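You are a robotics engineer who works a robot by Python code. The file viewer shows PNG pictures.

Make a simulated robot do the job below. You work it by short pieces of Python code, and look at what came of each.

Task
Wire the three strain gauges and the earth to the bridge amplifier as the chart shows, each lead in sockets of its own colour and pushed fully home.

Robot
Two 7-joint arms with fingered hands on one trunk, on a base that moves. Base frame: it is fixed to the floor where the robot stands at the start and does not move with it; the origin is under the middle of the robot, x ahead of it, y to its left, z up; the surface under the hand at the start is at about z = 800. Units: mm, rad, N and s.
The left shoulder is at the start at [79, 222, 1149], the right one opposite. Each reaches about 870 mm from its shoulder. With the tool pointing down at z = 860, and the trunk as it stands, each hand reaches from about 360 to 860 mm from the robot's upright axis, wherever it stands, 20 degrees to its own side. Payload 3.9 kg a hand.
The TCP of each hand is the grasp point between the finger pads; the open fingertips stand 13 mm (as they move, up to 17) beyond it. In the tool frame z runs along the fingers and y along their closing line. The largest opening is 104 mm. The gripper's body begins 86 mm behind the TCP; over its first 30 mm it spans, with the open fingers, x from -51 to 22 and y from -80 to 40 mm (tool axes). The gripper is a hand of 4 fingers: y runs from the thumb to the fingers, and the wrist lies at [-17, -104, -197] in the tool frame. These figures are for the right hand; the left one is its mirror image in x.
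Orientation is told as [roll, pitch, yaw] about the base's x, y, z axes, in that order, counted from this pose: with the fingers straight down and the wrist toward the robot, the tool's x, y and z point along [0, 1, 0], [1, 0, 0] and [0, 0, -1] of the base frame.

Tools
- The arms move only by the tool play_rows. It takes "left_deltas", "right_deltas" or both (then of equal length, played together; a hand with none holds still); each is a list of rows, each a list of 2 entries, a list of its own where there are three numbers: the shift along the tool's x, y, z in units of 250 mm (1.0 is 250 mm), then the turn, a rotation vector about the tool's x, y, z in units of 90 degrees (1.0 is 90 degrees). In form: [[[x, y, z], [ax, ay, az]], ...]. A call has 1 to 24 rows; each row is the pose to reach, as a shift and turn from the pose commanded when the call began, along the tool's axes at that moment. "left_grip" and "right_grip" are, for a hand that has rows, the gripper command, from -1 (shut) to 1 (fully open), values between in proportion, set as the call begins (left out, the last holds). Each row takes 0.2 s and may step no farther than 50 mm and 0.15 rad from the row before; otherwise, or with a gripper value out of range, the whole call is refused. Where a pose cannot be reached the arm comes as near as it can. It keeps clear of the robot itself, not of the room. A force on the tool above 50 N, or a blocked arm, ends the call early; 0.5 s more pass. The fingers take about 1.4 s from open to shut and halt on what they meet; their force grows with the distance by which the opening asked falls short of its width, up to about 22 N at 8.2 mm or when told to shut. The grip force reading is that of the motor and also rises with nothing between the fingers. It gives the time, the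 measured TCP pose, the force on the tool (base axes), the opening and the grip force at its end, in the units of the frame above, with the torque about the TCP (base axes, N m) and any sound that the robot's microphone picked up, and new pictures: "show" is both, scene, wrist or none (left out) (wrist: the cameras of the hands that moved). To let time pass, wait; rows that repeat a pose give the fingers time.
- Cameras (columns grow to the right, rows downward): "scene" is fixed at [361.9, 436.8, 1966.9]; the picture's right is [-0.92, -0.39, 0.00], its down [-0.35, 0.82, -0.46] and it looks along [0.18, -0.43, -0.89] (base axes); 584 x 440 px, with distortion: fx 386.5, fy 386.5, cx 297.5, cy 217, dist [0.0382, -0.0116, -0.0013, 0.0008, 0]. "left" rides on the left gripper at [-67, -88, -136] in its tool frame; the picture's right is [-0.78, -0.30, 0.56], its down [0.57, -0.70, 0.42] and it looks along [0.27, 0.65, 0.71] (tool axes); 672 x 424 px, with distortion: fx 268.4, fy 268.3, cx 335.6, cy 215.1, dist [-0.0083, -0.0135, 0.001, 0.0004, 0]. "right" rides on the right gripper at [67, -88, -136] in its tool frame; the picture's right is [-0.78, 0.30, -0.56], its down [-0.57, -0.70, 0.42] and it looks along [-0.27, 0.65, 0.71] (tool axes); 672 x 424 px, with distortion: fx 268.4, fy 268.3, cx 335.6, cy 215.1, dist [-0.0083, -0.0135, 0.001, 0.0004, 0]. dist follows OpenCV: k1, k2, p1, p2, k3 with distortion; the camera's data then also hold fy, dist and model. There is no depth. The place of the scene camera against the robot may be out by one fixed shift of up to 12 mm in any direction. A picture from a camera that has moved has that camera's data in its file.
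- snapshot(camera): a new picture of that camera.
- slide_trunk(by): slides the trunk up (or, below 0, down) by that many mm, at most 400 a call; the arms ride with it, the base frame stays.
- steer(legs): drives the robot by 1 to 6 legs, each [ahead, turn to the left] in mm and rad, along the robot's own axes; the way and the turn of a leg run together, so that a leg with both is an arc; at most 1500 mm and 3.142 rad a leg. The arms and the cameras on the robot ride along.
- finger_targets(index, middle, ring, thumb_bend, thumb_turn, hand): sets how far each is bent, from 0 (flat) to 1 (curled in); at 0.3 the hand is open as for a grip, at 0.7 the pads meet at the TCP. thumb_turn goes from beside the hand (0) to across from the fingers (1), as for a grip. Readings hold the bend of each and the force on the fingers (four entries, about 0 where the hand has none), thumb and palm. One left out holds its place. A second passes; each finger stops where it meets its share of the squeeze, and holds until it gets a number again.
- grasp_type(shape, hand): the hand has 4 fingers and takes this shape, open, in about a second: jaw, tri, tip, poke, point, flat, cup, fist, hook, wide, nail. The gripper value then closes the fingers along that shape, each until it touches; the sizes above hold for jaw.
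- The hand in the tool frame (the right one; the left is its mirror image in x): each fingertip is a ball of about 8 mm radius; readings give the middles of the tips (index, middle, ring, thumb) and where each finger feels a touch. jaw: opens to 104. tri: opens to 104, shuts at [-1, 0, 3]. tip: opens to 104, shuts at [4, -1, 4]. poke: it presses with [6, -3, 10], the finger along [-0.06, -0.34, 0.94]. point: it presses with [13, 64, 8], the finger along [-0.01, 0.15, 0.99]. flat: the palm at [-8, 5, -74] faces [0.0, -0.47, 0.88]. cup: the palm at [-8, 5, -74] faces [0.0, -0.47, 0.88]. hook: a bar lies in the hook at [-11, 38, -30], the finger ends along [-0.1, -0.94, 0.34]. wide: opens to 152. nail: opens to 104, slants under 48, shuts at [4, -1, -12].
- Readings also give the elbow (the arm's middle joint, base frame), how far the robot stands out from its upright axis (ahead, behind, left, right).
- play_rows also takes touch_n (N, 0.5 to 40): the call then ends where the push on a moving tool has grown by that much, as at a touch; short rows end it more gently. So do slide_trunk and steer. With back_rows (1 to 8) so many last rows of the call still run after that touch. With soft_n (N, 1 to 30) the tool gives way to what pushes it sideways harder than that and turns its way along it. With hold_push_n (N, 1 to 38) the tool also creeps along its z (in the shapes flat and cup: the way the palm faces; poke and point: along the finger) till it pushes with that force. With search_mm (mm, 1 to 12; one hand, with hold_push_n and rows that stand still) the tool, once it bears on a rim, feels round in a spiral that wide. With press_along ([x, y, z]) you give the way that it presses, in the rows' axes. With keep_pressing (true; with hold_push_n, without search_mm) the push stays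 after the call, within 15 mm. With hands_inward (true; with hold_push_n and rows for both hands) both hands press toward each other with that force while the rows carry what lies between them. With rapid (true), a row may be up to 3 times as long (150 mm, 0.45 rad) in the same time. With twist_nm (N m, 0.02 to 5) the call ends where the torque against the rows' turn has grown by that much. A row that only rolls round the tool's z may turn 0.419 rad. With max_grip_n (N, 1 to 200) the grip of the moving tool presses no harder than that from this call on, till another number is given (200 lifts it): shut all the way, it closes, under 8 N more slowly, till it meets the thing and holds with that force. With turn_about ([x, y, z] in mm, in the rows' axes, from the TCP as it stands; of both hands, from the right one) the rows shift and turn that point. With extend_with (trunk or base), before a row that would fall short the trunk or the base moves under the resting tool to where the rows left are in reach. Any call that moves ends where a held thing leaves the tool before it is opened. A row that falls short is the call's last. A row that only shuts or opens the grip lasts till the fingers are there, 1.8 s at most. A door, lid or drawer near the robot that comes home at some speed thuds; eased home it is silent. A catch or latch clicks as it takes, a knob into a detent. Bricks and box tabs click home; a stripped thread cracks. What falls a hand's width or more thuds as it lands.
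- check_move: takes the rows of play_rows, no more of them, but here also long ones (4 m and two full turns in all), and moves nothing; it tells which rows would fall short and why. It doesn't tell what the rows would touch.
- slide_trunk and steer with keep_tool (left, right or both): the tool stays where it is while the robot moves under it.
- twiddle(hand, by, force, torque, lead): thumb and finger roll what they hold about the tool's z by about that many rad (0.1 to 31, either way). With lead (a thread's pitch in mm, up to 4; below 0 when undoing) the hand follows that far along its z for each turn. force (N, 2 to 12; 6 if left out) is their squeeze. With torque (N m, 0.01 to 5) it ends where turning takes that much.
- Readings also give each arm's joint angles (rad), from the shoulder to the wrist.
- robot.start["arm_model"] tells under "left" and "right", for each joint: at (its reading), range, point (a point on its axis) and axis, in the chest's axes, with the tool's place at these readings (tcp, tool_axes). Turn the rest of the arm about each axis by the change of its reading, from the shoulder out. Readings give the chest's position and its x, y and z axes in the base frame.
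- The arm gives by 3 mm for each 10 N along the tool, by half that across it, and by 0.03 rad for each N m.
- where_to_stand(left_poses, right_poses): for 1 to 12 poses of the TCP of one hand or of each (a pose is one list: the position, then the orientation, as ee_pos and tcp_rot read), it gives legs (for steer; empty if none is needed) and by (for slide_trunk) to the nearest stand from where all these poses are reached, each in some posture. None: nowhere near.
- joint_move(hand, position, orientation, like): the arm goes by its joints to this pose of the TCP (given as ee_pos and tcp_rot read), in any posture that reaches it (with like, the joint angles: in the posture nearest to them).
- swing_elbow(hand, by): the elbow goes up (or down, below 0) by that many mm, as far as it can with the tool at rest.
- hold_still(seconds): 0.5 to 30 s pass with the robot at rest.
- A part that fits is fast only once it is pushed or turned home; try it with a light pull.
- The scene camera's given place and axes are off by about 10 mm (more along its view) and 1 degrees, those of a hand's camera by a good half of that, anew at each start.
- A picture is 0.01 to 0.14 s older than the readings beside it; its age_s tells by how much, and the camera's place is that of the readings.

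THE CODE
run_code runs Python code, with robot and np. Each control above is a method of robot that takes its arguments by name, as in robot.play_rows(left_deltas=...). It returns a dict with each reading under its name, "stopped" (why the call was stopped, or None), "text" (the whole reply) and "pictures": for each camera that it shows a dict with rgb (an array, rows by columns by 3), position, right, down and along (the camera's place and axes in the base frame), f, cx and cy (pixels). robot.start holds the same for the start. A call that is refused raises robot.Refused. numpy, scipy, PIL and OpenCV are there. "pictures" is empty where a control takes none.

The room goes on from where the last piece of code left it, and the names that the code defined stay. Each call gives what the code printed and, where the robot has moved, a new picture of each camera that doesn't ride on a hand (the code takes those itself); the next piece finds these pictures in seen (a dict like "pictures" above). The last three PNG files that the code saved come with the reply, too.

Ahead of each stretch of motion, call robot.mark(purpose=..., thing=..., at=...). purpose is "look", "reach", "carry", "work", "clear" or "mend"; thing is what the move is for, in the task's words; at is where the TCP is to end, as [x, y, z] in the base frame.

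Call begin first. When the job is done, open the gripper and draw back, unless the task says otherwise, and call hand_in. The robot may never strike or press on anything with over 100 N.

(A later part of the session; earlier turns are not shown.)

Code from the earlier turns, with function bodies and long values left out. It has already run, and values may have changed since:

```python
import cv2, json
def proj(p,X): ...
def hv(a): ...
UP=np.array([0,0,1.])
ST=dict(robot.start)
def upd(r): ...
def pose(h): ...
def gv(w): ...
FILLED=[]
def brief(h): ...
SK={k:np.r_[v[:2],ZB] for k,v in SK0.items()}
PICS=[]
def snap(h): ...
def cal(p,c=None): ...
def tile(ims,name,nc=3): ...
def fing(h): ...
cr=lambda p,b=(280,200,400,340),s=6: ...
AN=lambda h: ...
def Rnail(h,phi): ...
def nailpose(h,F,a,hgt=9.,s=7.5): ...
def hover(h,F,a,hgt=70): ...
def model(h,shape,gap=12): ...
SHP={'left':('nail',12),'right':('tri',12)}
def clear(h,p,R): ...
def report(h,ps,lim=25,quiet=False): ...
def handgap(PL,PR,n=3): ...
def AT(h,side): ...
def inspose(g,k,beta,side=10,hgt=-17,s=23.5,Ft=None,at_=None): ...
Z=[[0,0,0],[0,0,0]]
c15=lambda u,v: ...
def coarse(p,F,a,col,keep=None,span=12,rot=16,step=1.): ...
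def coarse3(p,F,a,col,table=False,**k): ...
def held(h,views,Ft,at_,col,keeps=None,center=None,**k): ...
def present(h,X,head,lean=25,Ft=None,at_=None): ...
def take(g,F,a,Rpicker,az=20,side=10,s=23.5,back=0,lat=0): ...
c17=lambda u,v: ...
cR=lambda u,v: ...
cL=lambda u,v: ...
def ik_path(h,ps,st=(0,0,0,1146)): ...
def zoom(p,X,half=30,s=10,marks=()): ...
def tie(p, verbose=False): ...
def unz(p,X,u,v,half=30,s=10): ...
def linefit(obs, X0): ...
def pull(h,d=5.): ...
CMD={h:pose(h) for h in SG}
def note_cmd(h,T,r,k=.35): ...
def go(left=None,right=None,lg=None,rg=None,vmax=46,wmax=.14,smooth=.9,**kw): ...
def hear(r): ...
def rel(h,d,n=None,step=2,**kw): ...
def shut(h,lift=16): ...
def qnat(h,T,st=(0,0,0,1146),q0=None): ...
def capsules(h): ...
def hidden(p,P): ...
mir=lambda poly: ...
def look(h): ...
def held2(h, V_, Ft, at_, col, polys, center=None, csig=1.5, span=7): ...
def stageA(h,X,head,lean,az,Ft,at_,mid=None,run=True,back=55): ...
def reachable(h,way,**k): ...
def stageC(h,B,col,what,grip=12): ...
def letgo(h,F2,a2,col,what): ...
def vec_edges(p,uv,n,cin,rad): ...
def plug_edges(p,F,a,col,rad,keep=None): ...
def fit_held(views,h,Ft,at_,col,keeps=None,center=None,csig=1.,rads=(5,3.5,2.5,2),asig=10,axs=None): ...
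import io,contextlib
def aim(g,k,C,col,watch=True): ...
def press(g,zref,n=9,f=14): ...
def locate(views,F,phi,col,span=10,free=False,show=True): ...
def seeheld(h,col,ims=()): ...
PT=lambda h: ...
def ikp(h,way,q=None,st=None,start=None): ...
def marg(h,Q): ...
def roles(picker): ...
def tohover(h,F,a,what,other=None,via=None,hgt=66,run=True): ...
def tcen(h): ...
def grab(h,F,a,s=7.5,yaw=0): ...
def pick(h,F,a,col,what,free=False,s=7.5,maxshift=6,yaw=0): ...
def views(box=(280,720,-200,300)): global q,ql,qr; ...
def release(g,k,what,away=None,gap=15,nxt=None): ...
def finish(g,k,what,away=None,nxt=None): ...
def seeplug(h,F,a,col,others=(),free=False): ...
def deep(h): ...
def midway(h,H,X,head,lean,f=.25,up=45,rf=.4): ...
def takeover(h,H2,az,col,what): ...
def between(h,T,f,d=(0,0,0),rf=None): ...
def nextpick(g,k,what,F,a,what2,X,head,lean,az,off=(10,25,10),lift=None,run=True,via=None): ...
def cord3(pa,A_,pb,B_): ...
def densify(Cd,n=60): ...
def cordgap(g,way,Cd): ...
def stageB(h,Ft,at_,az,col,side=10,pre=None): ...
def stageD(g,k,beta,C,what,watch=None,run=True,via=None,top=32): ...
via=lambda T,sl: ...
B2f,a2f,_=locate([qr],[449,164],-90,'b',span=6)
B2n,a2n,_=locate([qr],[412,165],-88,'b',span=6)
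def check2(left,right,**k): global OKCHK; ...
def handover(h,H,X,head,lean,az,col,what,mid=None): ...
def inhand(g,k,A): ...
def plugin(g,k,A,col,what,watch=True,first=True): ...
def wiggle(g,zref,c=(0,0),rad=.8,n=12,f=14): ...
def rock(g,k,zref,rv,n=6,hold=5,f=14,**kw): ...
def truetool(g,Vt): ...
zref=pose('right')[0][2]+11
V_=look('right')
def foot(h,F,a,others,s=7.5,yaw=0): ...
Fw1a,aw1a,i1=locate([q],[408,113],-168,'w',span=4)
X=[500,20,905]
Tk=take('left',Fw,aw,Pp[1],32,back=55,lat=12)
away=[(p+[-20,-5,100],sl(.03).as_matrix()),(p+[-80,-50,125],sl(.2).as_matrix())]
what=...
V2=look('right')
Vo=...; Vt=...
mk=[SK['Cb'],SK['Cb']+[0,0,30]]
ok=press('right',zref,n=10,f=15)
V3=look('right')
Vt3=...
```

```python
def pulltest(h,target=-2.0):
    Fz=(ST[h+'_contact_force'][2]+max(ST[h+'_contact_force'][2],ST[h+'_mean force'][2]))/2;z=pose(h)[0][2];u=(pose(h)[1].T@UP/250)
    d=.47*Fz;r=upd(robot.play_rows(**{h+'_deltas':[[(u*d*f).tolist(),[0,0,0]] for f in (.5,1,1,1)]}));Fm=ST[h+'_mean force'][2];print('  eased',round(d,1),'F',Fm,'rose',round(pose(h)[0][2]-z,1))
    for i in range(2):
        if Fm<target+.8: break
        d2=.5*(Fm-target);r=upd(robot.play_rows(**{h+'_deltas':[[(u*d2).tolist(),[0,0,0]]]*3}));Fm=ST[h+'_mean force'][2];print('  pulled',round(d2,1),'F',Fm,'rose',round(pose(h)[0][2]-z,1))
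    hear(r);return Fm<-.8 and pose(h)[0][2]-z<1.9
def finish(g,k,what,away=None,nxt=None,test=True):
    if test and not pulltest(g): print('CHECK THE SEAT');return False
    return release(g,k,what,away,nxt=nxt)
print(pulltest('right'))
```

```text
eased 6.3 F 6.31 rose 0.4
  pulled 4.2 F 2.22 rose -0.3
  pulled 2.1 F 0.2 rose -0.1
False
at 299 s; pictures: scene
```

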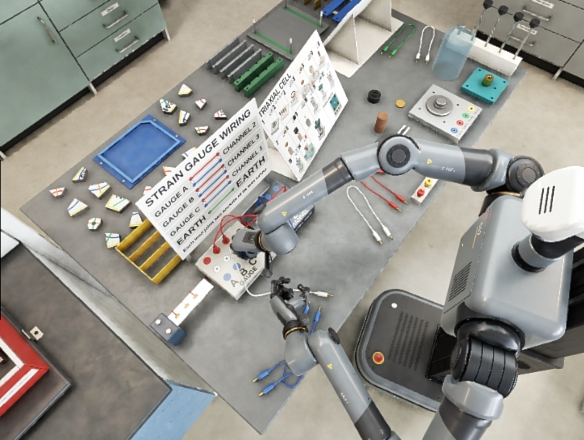

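```python
z0=pose('right')[0][2];u=(pose('right')[1].T@UP/250)
for d in (1.8,1.2):
    r=upd(robot.play_rows(right_deltas=[[(u*d).tolist(),[0,0,0]]]*3));print(d,ST['right_mean force'],round(pose('right')[0][2]-z0,1));hear(r)
    if ST['right_mean force'][2]<-2.4 or pose('right')[0][2]-z0>1.2: break
```

```text
1.8 [1.51, -0.16, 0.32] 0.2
1.2 [1.05, -1.05, -1.21] 2.5
at 301 s; pictures: scene
```

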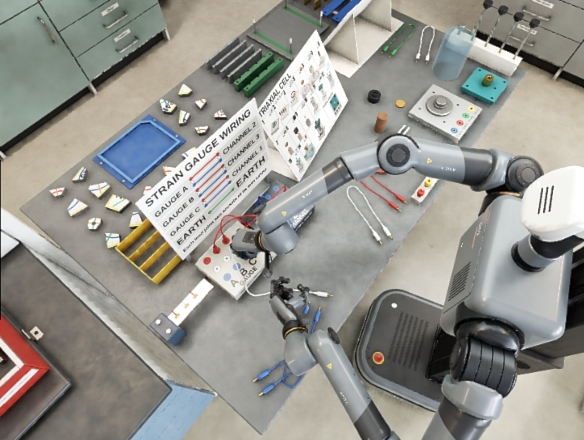

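```python
V4=look('right')
with contextlib.redirect_stdout(io.StringIO()): Vt4=[tie(x) for x in V4]
def rect(p,c,s=14,hw=16,h0=-8,h1=50):
    # picture on the upright plane through c, facing the camera
    v=c-p['position'];v[2]=0;v/=np.linalg.norm(v);e=np.cross(v,UP)
    xs=np.arange(-hw,hw,1/s);zs=np.arange(h1,h0,-1/s);Xg,Zg=np.meshgrid(xs,zs)
    uv=proj(p,c+Xg.reshape(-1,1)*e+Zg.reshape(-1,1)*UP).reshape(Xg.shape+(2,)).astype(np.float32)
    im=cv2.remap(np.ascontiguousarray(p['rgb']).astype(np.uint8),uv[...,0],uv[...,1],cv2.INTER_CUBIC)
    im=(255*(im/255.)**.65).astype(np.uint8)
    for z in (0,10,20,30,40):
        r=int((h1-z)*s);cv2.line(im,(0,r),(25,r),(255,255,0),1);cv2.line(im,(im.shape[1]-25,r),(im.shape[1],r),(255,255,0),1)
    return im
tile([rect(x[1],SK['Cb'],12) for x in (Vo,Vt,Vt3,Vt4)]+[rect(x[0],SK['Cb'],12) for x in (Vo,Vt,Vt3,Vt4)],'o.png',4)
for x in (Vo,Vt,Vt3,Vt4): print(x[0]['position'],x[0]['hp'][0])
```

```text
[574.97 176.   991.58] [679.4 108.9 869.4]
[576.13 176.4  994.62] [679.  109.9 873.6]
[575.55 176.99 991.42] [679.6 108.8 869.6]
[576.52 177.03 994.45] [679.8 108.8 872. ]
at 301 s; pictures: o.png
```

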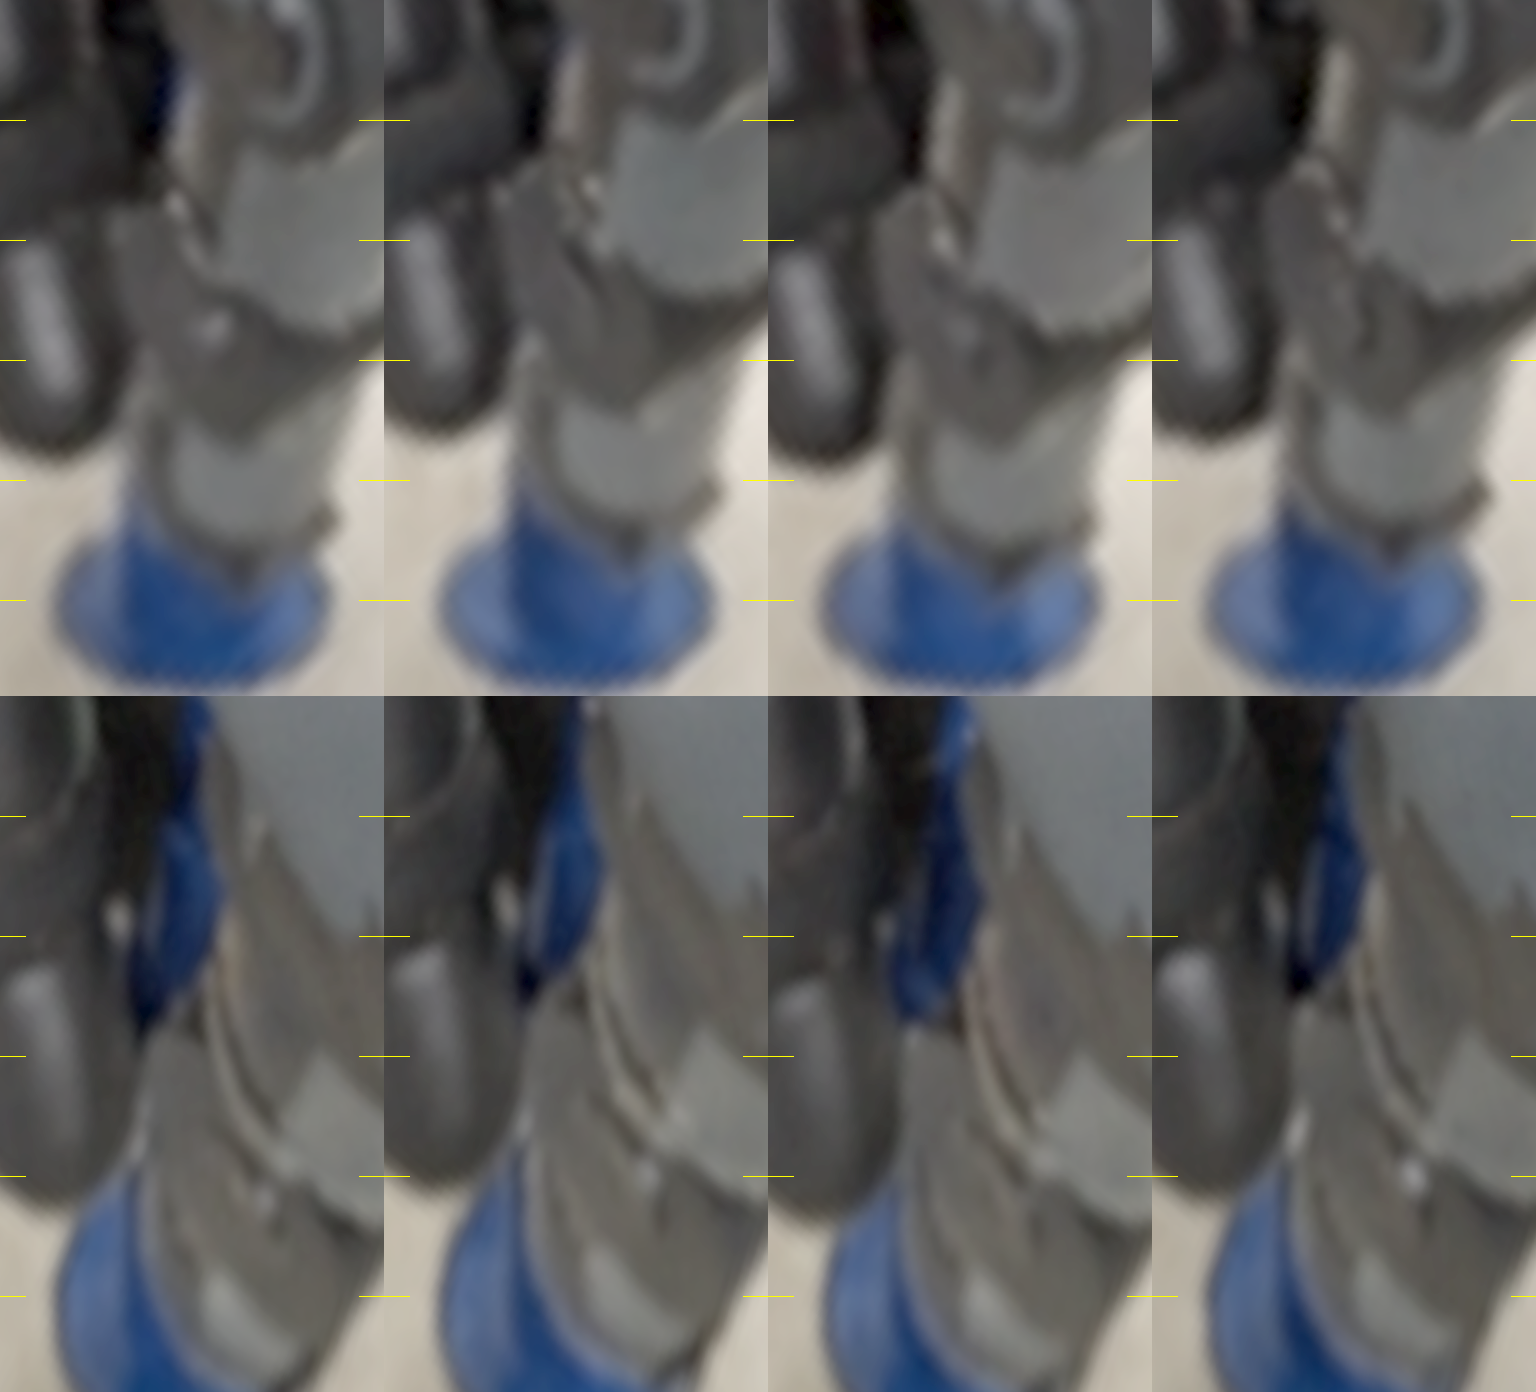

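```python
def tied(p):
    if p.get('vec'): return p
    with contextlib.redirect_stdout(io.StringIO()): t=tie(p)
    t['vec']=True;return t
def bestviews(k,i0,i1=None,n=3,occ=None):
    out=[]
    for i in range(i0,i1 or len(PICS)):
        p=PICS[i]
        if p['cam']=='scene': continue
        c=cal(p);v=SK[k]+[0,0,15]-c['position']
        if v@c['along']<=0: continue
        uv=proj(c,SK[k]+[0,0,15]);u=uv[0] if p['cam']=='left' else 672-uv[0]
        if not(15<uv[0]<657 and 25<uv[1]<400): continue
        if u<365 and uv[1]>120: continue
        el=np.arcsin(-v[2]/np.linalg.norm(v));out.append((round(np.linalg.norm(v)/np.cos(el)),i,p['cam']))
    return sorted(out)[:n]
for k in FILLED: print(k,bestviews(k,136,n=6))
```

```text
1r [(410, 138, 'left'), (410, 140, 'left'), (437, 179, 'left'), (438, 143, 'left'), (438, 145, 'left'), (438, 175, 'left')]
Cr [(402, 138, 'left'), (402, 140, 'left'), (418, 179, 'left'), (420, 143, 'left'), (420, 145, 'left'), (420, 175, 'left')]
1b [(440, 138, 'left'), (440, 140, 'left'), (466, 179, 'left'), (468, 143, 'left'), (468, 145, 'left'), (468, 152, 'left')]
Cw [(370, 138, 'left'), (370, 140, 'left'), (386, 179, 'left'), (388, 143, 'left'), (388, 145, 'left'), (388, 175, 'left')]
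3r [(453, 138, 'left'), (453, 140, 'left'), (483, 179, 'left'), (484, 143, 'left'), (484, 145, 'left'), (484, 154, 'left')]
Br [(402, 138, 'left'), (402, 140, 'left'), (415, 179, 'left'), (417, 143, 'left'), (417, 145, 'left'), (417, 170, 'left')]
at 301 s; pictures: none, as the robot has not moved
```

```python
Pl=tied(PICS[179]);Pl2=tied(PICS[138])
def plugz(p,k,col):
    # overlay the outline of a plug that is fully home
    im=rect(p,SK[k],9,14,-8,52);v=SK[k]-p['position'];el=np.arctan2(-v[2],np.hypot(v[0],v[1]));t=np.linspace(0,2*np.pi,40)
    for z in (0,30):
        for a in t: cv2.circle(im,(int((14+6*np.cos(a))*9),int((52-z-6*np.sin(a)*np.tan(el))*9)),1,(0,255,0),-1)
    cv2.putText(im,k,(3,20),0,.7,(0,255,255),2);return im
tile([plugz(p,k,k[1]) for p in (Pl,Pl2) for k in FILLED],'o.png',6)
```

```text
at 301 s; pictures: o.png
```

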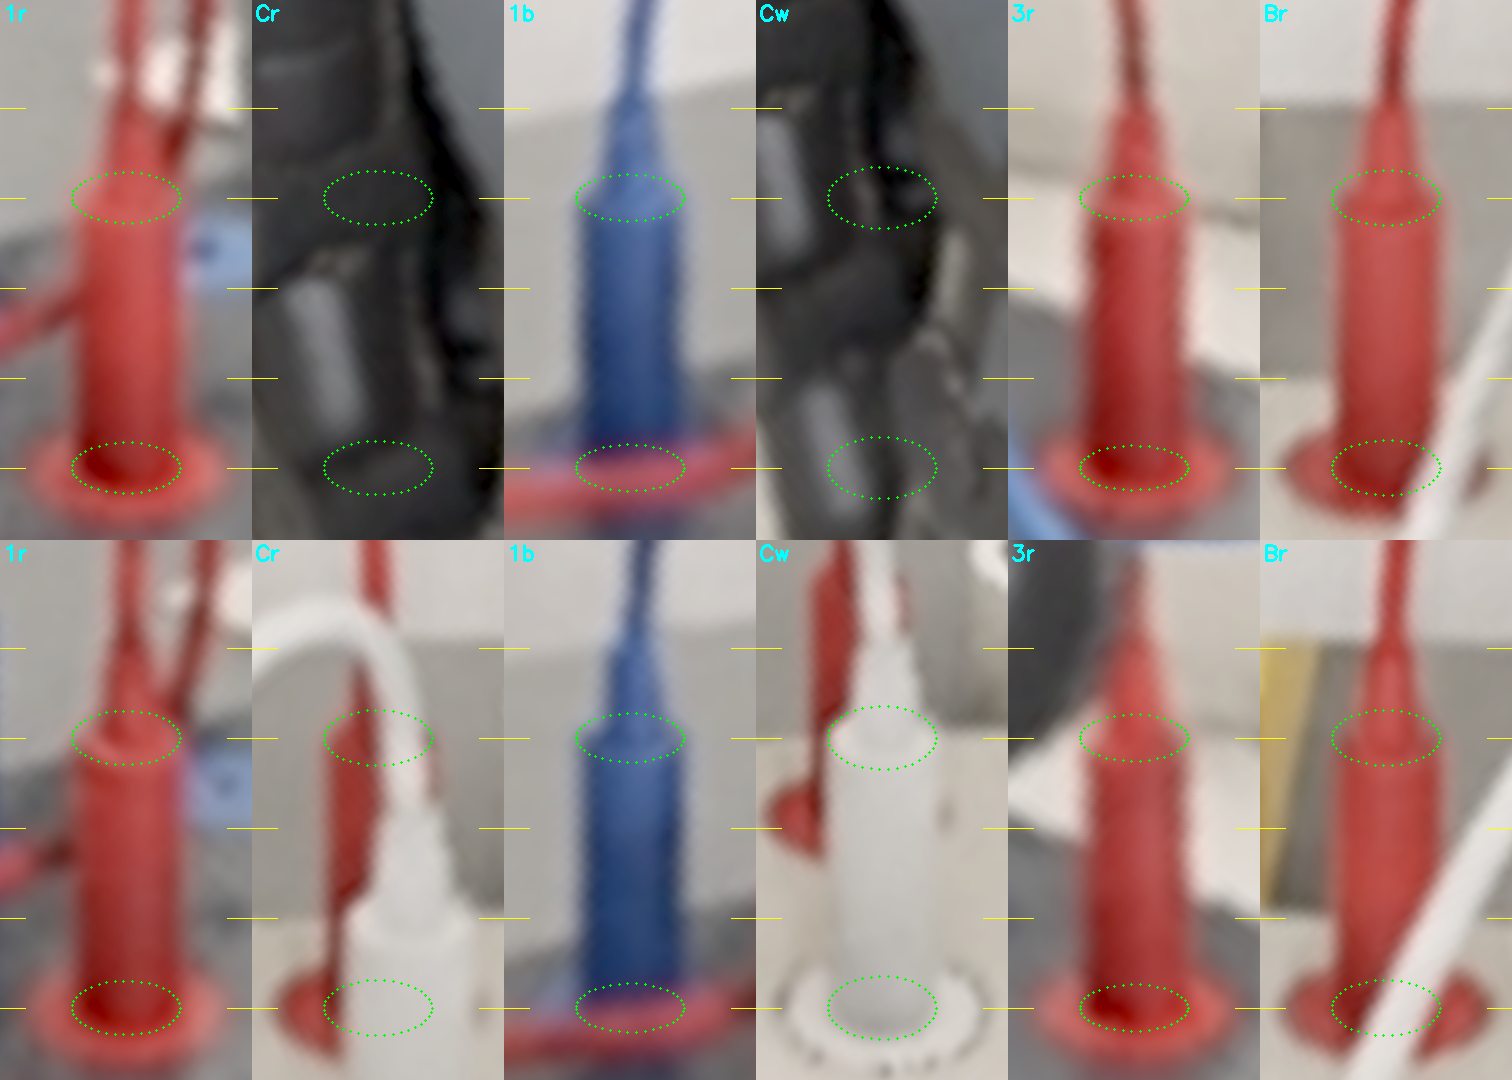

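```python
r=upd(robot.play_rows(right_deltas=[Z],right_grip=gv(19)));fing('right');brief('right');hear(r)
V5=[tied(x) for x in look('right')]
tile([plugz(V5[1],'Cb','b'),plugz(V5[0],'Cb','b'),plugz(tied(snap('left')),'Cb','b'),plugz(V5[0],'Br','b')],'o.png',4)
```

```text
right bend [0.62, 0.62, 0.95, 0.62, 1.0] ff [0.0, 0.1, 0.1, 0.0, 0.1, 0.0] tips [8.1, 16.8, 3.8] [-0.4, -18.1, 2.9] touch [[2.5, 4.8, 3.9], [-6.6, 6.6, 5.0], None, [-1.9, -3.3, 3.2]] gap 19.5 F [-0.33, -0.16, -1.41]
right t 302.7 stop: None p [679.5, 109.5, 873.2] F [0.2, 0.3, 1.1] T [0.0, -0.09, -0.02] gap 19.5 grip 0.0 ff [0.0, 0.1, 0.1, 0.0, 0.1, 0.0] q [1.827, 0.229, -1.976, 0.915, -1.66, 0.789, -1.904]
at 303 s; pictures: scene, o.png
```

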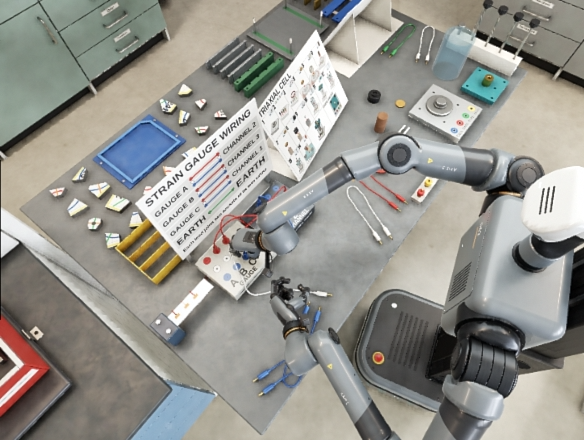

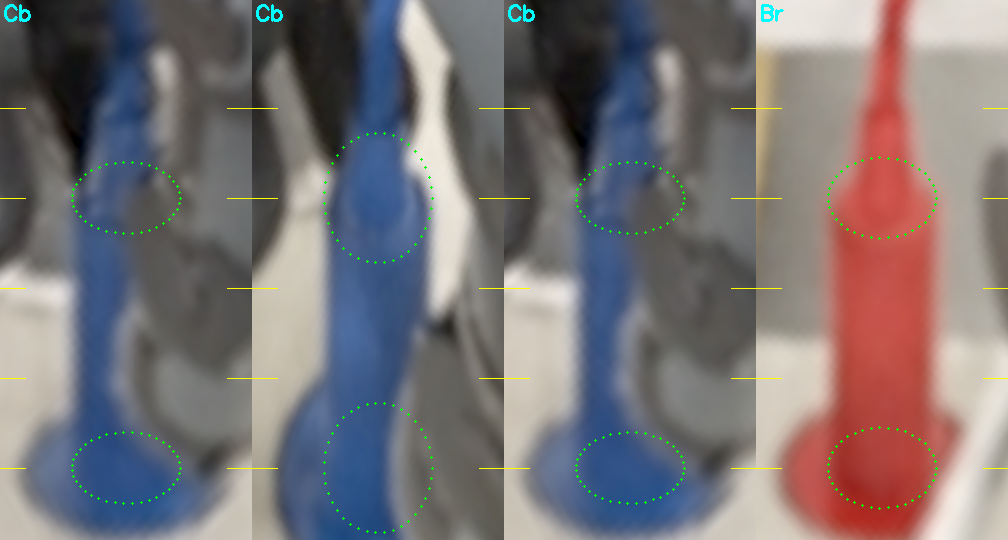

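```python
def pulltest(h):
    Fz=max(ST[h+'_contact_force'][2],ST[h+'_mean force'][2]);d=.85*(Fz+2.6);u=(pose(h)[1].T@UP/250);z=pose(h)[0][2]
    r=upd(robot.play_rows(**{h+'_deltas':[[(u*d*f).tolist(),[0,0,0]] for f in (.5,1,1,1,1)]}));Fm=ST[h+'_mean force'][2]
    if Fm>-1.0:
        d2=.9*(Fm+2.6);r=upd(robot.play_rows(**{h+'_deltas':[[(u*d2).tolist(),[0,0,0]]]*4}));Fm=ST[h+'_mean force'][2]
    print('pull: rose',round(pose(h)[0][2]-z,1),'F',ST[h+'_mean force']);hear(r)
    return Fm<-.8 and pose(h)[0][2]-z<4.6
FILLED.append('Cb');CMD['right']=pose('right');p,R=CMD['right'];SHP['right']=('tri',19)
robot.mark(purpose='clear',thing=what,at=away[-1][0].tolist())
go(right=[(p+[0,0,48],R)]+away,vmax=42,smooth=.6)
Pl=tied(snap('left'));tile([plugz(Pl,k,k[1]) for k in FILLED],'p.png',7)
what='white lead, second plug';robot.mark(purpose='reach',thing=what,at=nailpose('right',Fw1a,aw1a)[0].tolist())
roles('right');wait=(Tk[0]+[20,185,10],Tk[1])
tohover('right',Fw1a,hv(-160),what,other=[wait],run=False)
if OKCHK:
    tohover('right',Fw1a,hv(-160),what,other=[wait])
    F1,a1=seeplug('right',Fw1a,aw1a,'w',[(B2f,a2f),(B2n,a2n)])
```

```text
right t 304.4 stop: None p [595.5, 59.3, 1003.5] F [0.6, 1.0, 0.7] T [-0.01, 0.02, -0.01] gap 19.7 grip 0.1 ff [0.0, 0.0, 0.1, 0.1, 0.0, 0.1] q [2.164, 0.518, -1.936, 1.408, -1.581, 1.127, -1.539]
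   err [-1.86 -0.12  0.96] [ 0.09 -0.22  0.17]
left 10 rows {}
right 10 rows {}
hands (39.0, 'cam', 'wrist') 7
['every row is in reach']
right 1 rows {'table': (1.0, 'itip', 0)}
other hand at pick [(46.8, 'tn1', 'cam')]
left 10 rows {}
right 10 rows {}
hands (39.0, 'cam', 'wrist') 7
['every row is in reach']
right 1 rows {'table': (1.0, 'itip', 0)}
other hand at pick [(46.8, 'tn1', 'cam')]
left t 308.7 stop: None p [526.2, 261.3, 973.5] F [1.1, 0.3, -0.8] T [0.05, 0.02, -0.02] gap 26.9 grip 0.1 ff [0.1, 0.0, 0.0, 0.1, 0.0, 0.0] q [-0.059, 1.004, 0.222, 2.047, 1.883, -0.92, -0.194]
   err [-0.41 -0.52 -1.43] [-0.05 -0.17 -0.15]
right t 308.7 stop: None p [393.6, 123.0, 853.5] F [-0.6, 0.6, -0.8] T [0.01, 0.01, 0.0] gap 23.3 grip 0.0 ff [0.0, 0.0, 0.1, 0.1, 0.0, 0.0] q [1.963, -0.04, -1.894, 1.18, -1.194, 1.644, -0.305]
   err [-1.57 -1.5   0.53] [-0.27 -0.1  -0.07]
plug [413.01 111.6  805.17] phi -165.1 tilt -0.0 q 0.7
footprint [(26.8, 'tip_'), (-2.1, 'tip_')]
at 309 s; pictures: scene, p.png, o.png
```

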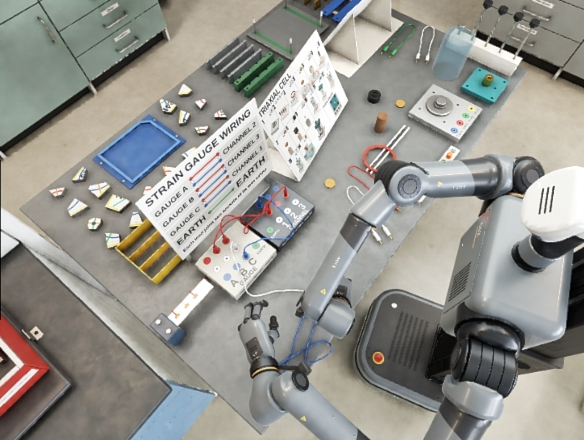

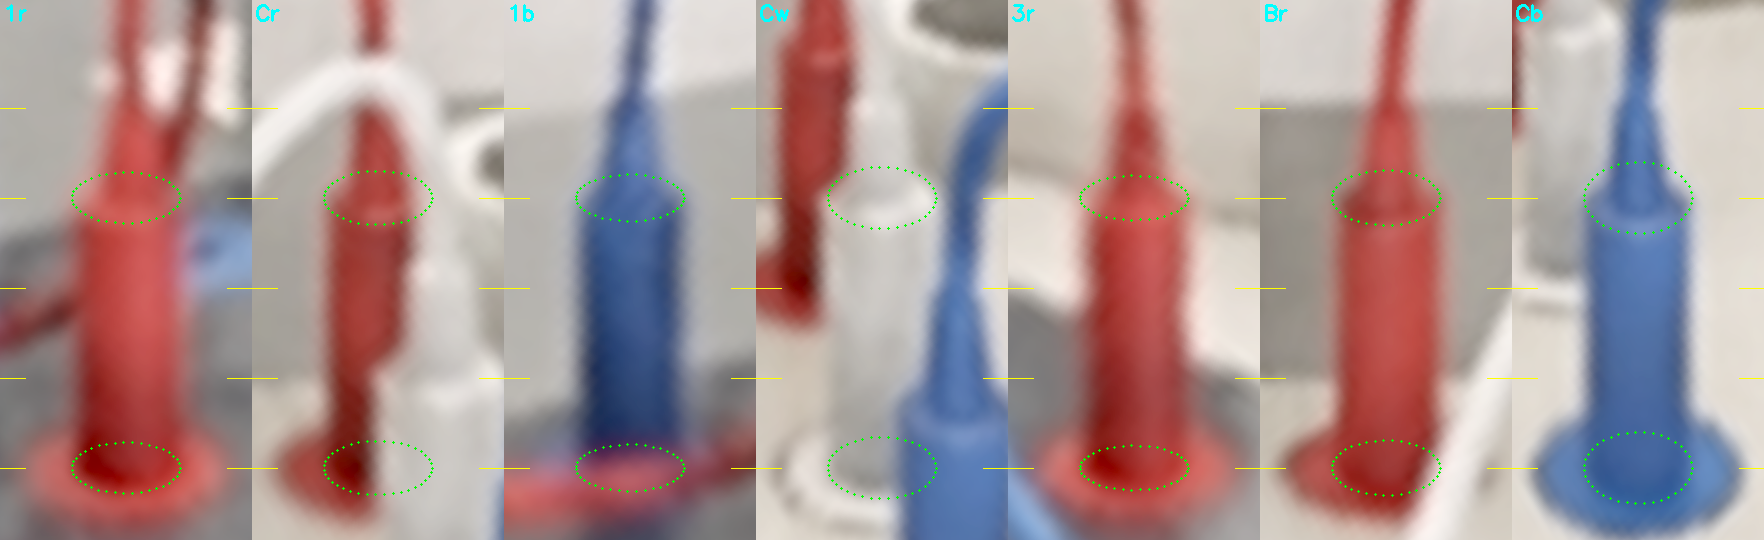

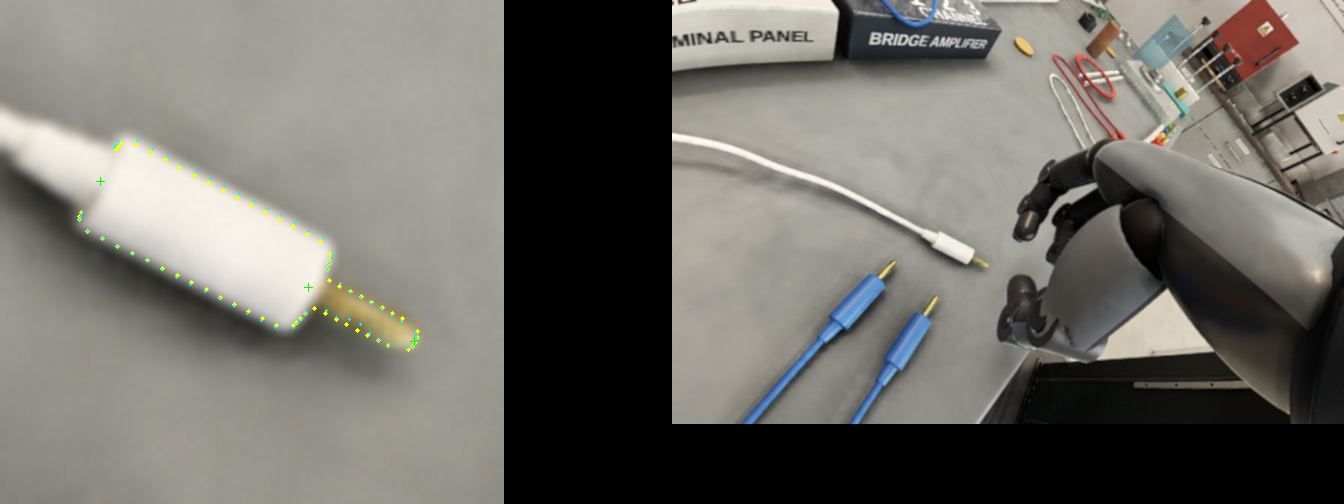

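```python
V_=snap('right');B2n,a2n,_=locate([V_],B2n,-88,'b',span=6);B2f,a2f,_=locate([V_],B2f,-90,'b',span=6)
for yaw in (8,12): o=foot('right',F1,a1,[(B2f,a2f),(B2n,a2n)],yaw=yaw)
H=H2=None
if o[1][0]>1.5:
    H=pick('right',F1,a1,'w',what,yaw=12)
    if H and deep('right'): H2=handover('right',H,X,-3,37,32,'w',what,mid=midway('right',H,X,-3,37))
```

```text
plug [415.52 167.95 805.17] phi -87.6 tilt -0.0 q 0.59
plug [452.26 166.87 805.17] phi -89.6 tilt -0.0 q 0.65
footprint [(30.9, 'tip_'), (-0.1, 'tip_')]
footprint [(33.5, 'tip_'), (1.7, 'tip_')]
plug [413.01 111.6  805.17] phi -165.1 tilt -0.0 q 0.7
right t 309.5 stop: None p [415.8, 109.3, 807.0] F [0.6, 0.1, 0.5] T [-0.01, 0.01, 0.01] gap 23.3 grip 0.1 ff [0.0, 0.0, 0.0, 0.0, 0.0, 0.0] q [1.813, -0.024, -1.878, 1.162, -1.41, 1.616, -0.394]
   err [-0.13 -2.26  0.03] [ 0.06  0.2  -0.03]
right t 311.2 stop: stopped in row 6 (right hand): the force on the tool changed by as much as was asked; the commanded pose now lies on the row's line, as far along as the tool got p [415.5, 113.3, 794.8] F [0.1, 0.5, 0.7] T [-0.02, -0.03, 0.01] gap 23.6 grip 0.1 ff [0.6, 0.0, 0.0, 0.0, 0.1, 0.0] q [1.677, -0.026, -1.765, 1.127, -1.588, 1.707, -0.391]
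  !! ["stopped in row 6 (right hand): the force on the tool changed by as much as was asked; the commanded pose now lies on the row's line, as far along as the tool got"]
right bend [0.72, 0.93, 0.95, 0.5, 1.0] ff [0.6, 0.0, 0.0, 0.0, 0.1, 0.0] tips [9.6, 18.0, -12.3] [-0.6, -20.4, -13.1] touch [[9.1, 18.5, -4.0], None, None, None] gap 23.6 F [-0.33, -0.16, -1.41]
(array([429.66,  98.57, 807.05]), array([409.39, 132.74, 807.94])) aim [420.26 113.52 805.17]
tips above table 8.3
right t 312.7 stop: None p [415.3, 112.1, 794.0] F [0.0, -0.5, 3.2] T [-0.02, -0.04, -0.01] gap 9.4 grip 5.2 ff [5.1, 0.0, 0.0, 0.0, 4.0, 0.1] q [1.676, -0.028, -1.766, 1.124, -1.59, 1.705, -0.391]
right bend [0.75, 0.97, 0.99, 0.5, 1.0] ff [5.1, 0.0, 0.0, 0.0, 4.0, 0.1] tips [8.1, 9.5, -12.5] [-0.2, -15.0, -13.9] touch [[7.8, 4.5, -10.5], None, None, [2.6, -8.3, -11.0]] gap 9.4 F [0.4, -0.01, 2.38]
right t 313.5 stop: None p [415.0, 112.8, 810.8] F [0.4, 0.4, 0.2] T [-0.01, 0.02, -0.02] gap 8.2 grip 5.1 ff [4.1, 0.0, 0.0, 0.0, 3.7, 0.0] q [1.702, -0.005, -1.747, 1.152, -1.576, 1.724, -0.391]
right bend [0.75, 1.0, 1.0, 0.5, 1.0] ff [4.1, 0.0, 0.0, 0.0, 3.7, 0.0] tips [8.2, 9.1, -11.8] [-0.3, -13.8, -14.1] touch [[6.9, 3.2, -11.4], None, None, [1.1, -7.4, -11.9]] gap 8.2 F [0.4, -0.01, 2.38]
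held F [-3.09 -1.17 -9.52] a [-0.98  0.19 -0.04] tip [-19.78   2.01 -10.12] theta -2.1 side 10.8 grip s 7.3
touch z -11.6
left 13 rows {}
right 13 rows {'table': (23.7, 'itip', 0)}
hands (43.8, 'tn1', 'cam') 0
['every row is in reach']
left t 316.4 stop: None p [506.2, 76.8, 966.4] F [-0.7, 0.7, 0.4] T [0.02, 0.02, -0.03] gap 26.9 grip 0.1 ff [0.0, 0.1, 0.0, 0.0, 0.0, 0.1] q [0.106, 0.935, -0.309, 2.353, 1.079, -0.634, 0.478]
   err [-0.34 -0.04  1.49] [-0.11 -0.26 -0.11]
right t 316.4 stop: None p [502.3, 29.2, 900.0] F [-0.4, -0.2, -0.9] T [0.01, -0.01, 0.01] gap 7.2 grip 5.2 ff [4.2, 0.0, 0.1, 0.1, 3.9, 0.1] q [1.627, 1.086, -1.801, 2.142, -2.782, 0.532, -0.316]
   err [ 0.08 -0.11 -1.85] [-0.11  0.01 -0.14]
right bend [0.75, 1.0, 1.0, 0.5, 1.0] ff [4.2, 0.0, 0.1, 0.1, 3.9, 0.1] tips [8.2, 9.1, -11.8] [-0.3, -13.8, -14.1] touch [[6.7, 4.1, -10.8], None, None, [2.0, -7.9, -11.7]] gap 7.2 F [0.4, -0.01, 2.38]

held F [-1.53 -1.56 -8.16] a [-0.98  0.17 -0.08] tip [-18.22   1.41  -9.51] theta -4.6 side 10.1 grip s None
plug axis [-0.05 -0.64 -0.77]
at 317 s; pictures: scene, o.png, p.png
```

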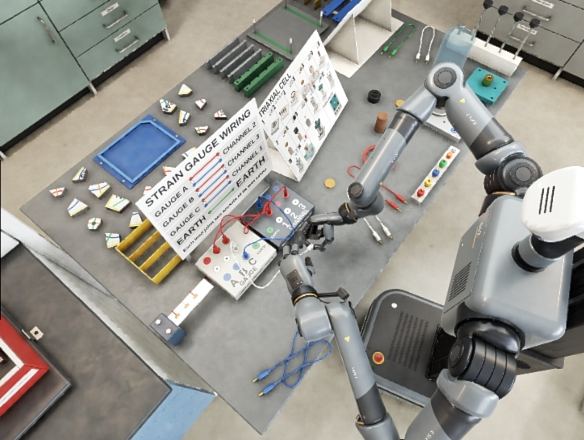

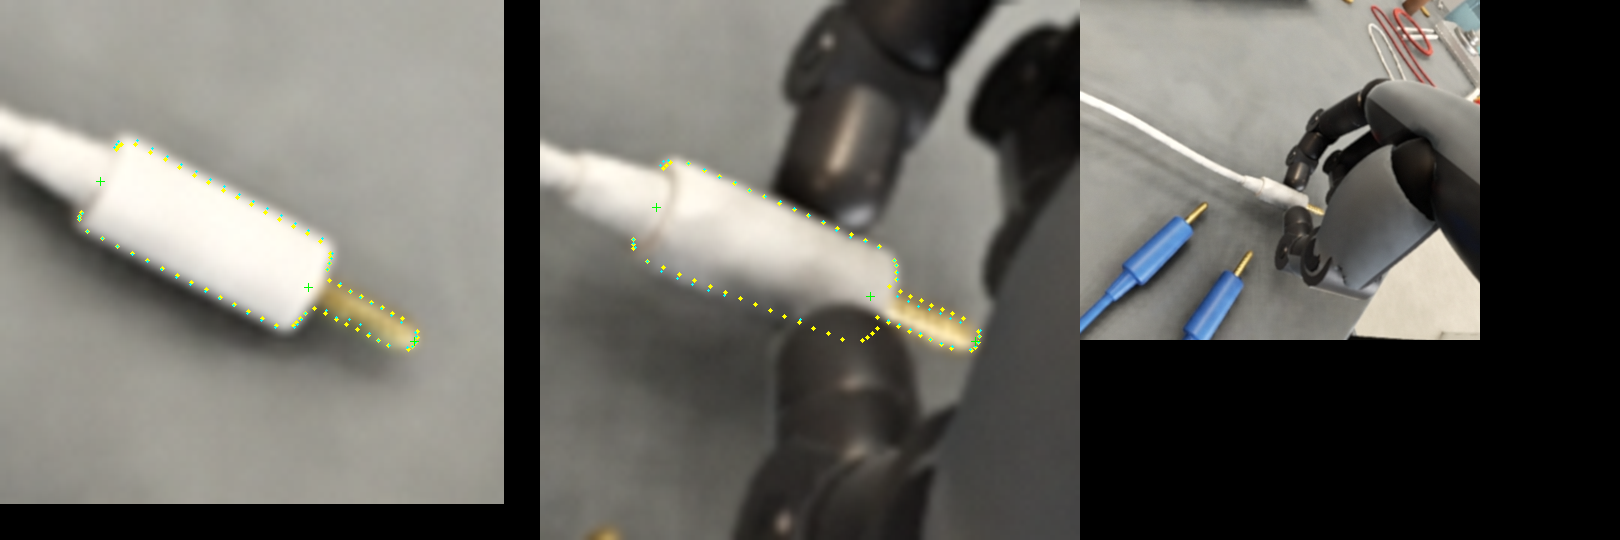

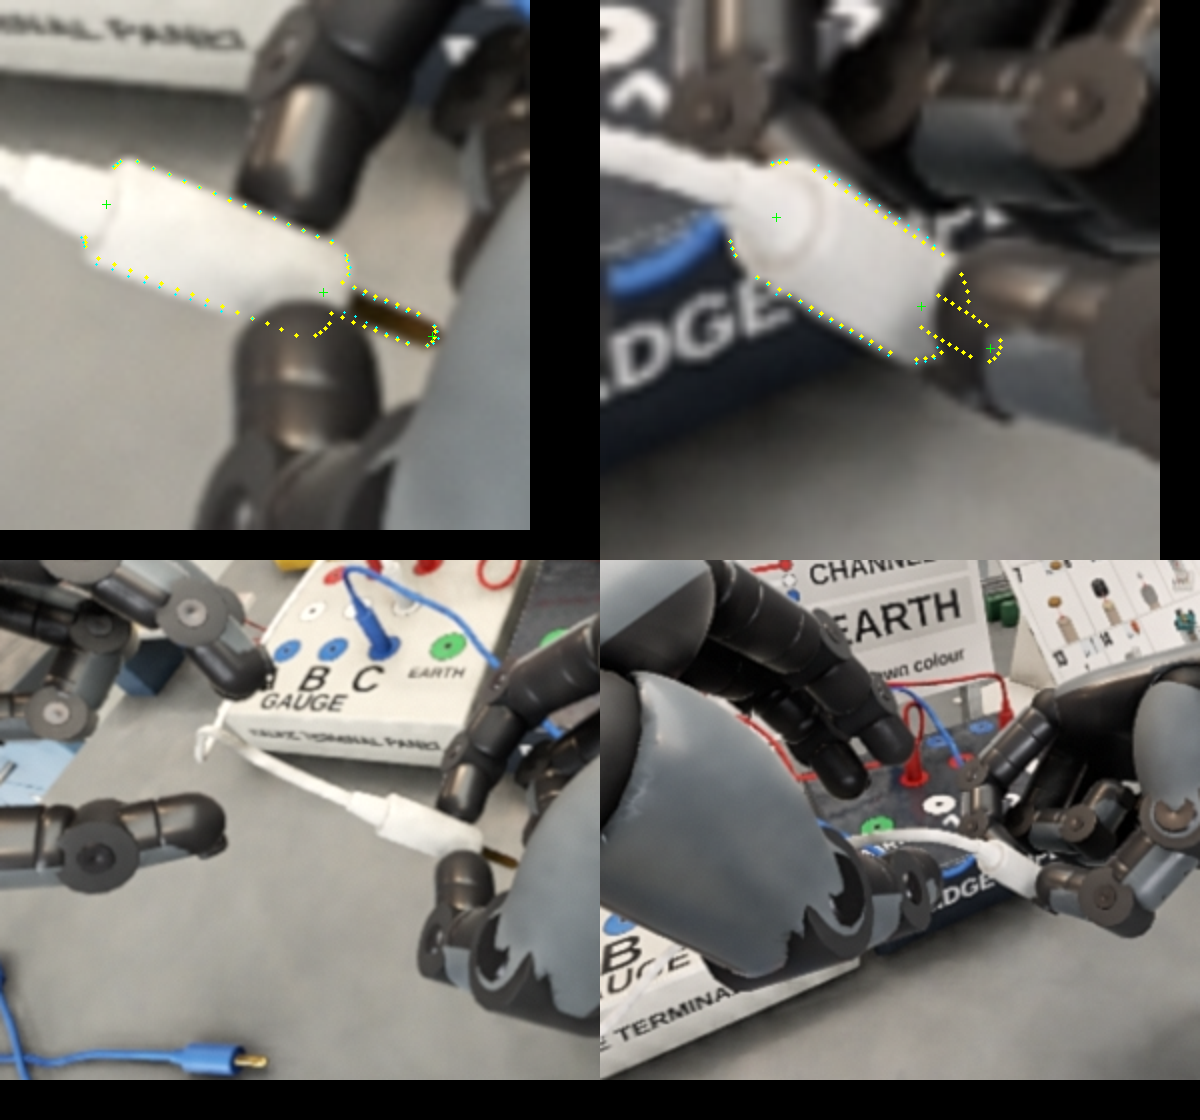

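```python
B,C=takeover('right',H2,31,'w',what)
q=snap('scene');ql=snap('left');qr=snap('right')
tile([cr(q,(225,175,325,275),7),cr(ql,(290,150,440,300),5),cr(qr,(260,80,460,230),5)],'z2.png',2)
```

```text
gap [(4.1, 'mn', 'itip'), (4.8, 'mtip', 'itip')]
left t 317.8 stop: None p [498.6, 39.3, 924.4] F [-0.1, 0.9, -0.2] T [0.0, 0.01, 0.02] gap 26.9 grip 0.0 ff [0.1, 0.1, 0.0, 0.0, 0.0, 0.0] q [0.082, 0.796, -0.449, 2.307, 0.895, -0.602, 0.515]
   err [-0.03  0.44 -0.74] [ 0.    0.16 -0.25]
right bend [0.75, 1.0, 1.0, 0.5, 1.0] ff [4.0, 0.0, 0.0, 0.0, 4.1, 0.0] tips [8.2, 9.1, -11.8] [-0.3, -13.8, -14.1] touch [[7.0, 4.5, -11.5], None, None, [1.9, -7.5, -12.7]] gap 7.2 F [0.4, -0.01, 2.38]
held F [-1.37 -1.87 -8.67] a [-0.98  0.21 -0.01] tip [-18.     1.64  -8.77] theta -0.3 side 11.9 grip s None
in placer [ 0.93 -2.31 26.55] [ 0.08 -0.18  0.98] off [-2.99  0.59 -0.49]
left bend [0.68, 0.7, 0.99, 0.67, 1.0] ff [4.7, 5.8, 0.0, 0.1, 7.3, 0.0] tips [-6.8, 10.0, 4.0] [0.5, -11.3, 2.2] touch [[-3.5, 5.6, 2.7], [5.7, 2.8, 7.7], None, [-0.4, -5.0, 3.4]] gap 3.1 F [0.78, 0.52, 0.15]
right bend [0.75, 1.0, 1.0, 0.5, 1.0] ff [3.4, 0.0, 0.0, 0.1, 5.0, 0.0] tips [8.2, 9.1, -11.8] [-0.3, -13.8, -14.1] touch [[6.2, 3.8, -11.5], None, None, [1.5, -8.1, -11.5]] gap 6.8 F [-0.66, -0.33, -0.56]
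left bend [0.69, 0.71, 1.0, 0.68, 1.0] ff [5.9, 6.1, 0.0, 0.0, 10.9, 0.0] tips [-6.8, 10.0, 4.0] [0.6, -11.1, 3.3] touch [[-4.2, 5.0, 3.5], [5.8, 2.4, 5.6], None, [-0.2, -4.9, 4.1]] gap 0.8 F [0.78, 0.52, 0.15]
held F [ 2.14 -4.7  27.07] a [ 0.06 -0.16  0.98] tip [ 3.19 -7.45 43.81] theta 86.4 side -9.3 grip s 23.7
at 323 s; pictures: scene, p.png, o.png, z2.png
```

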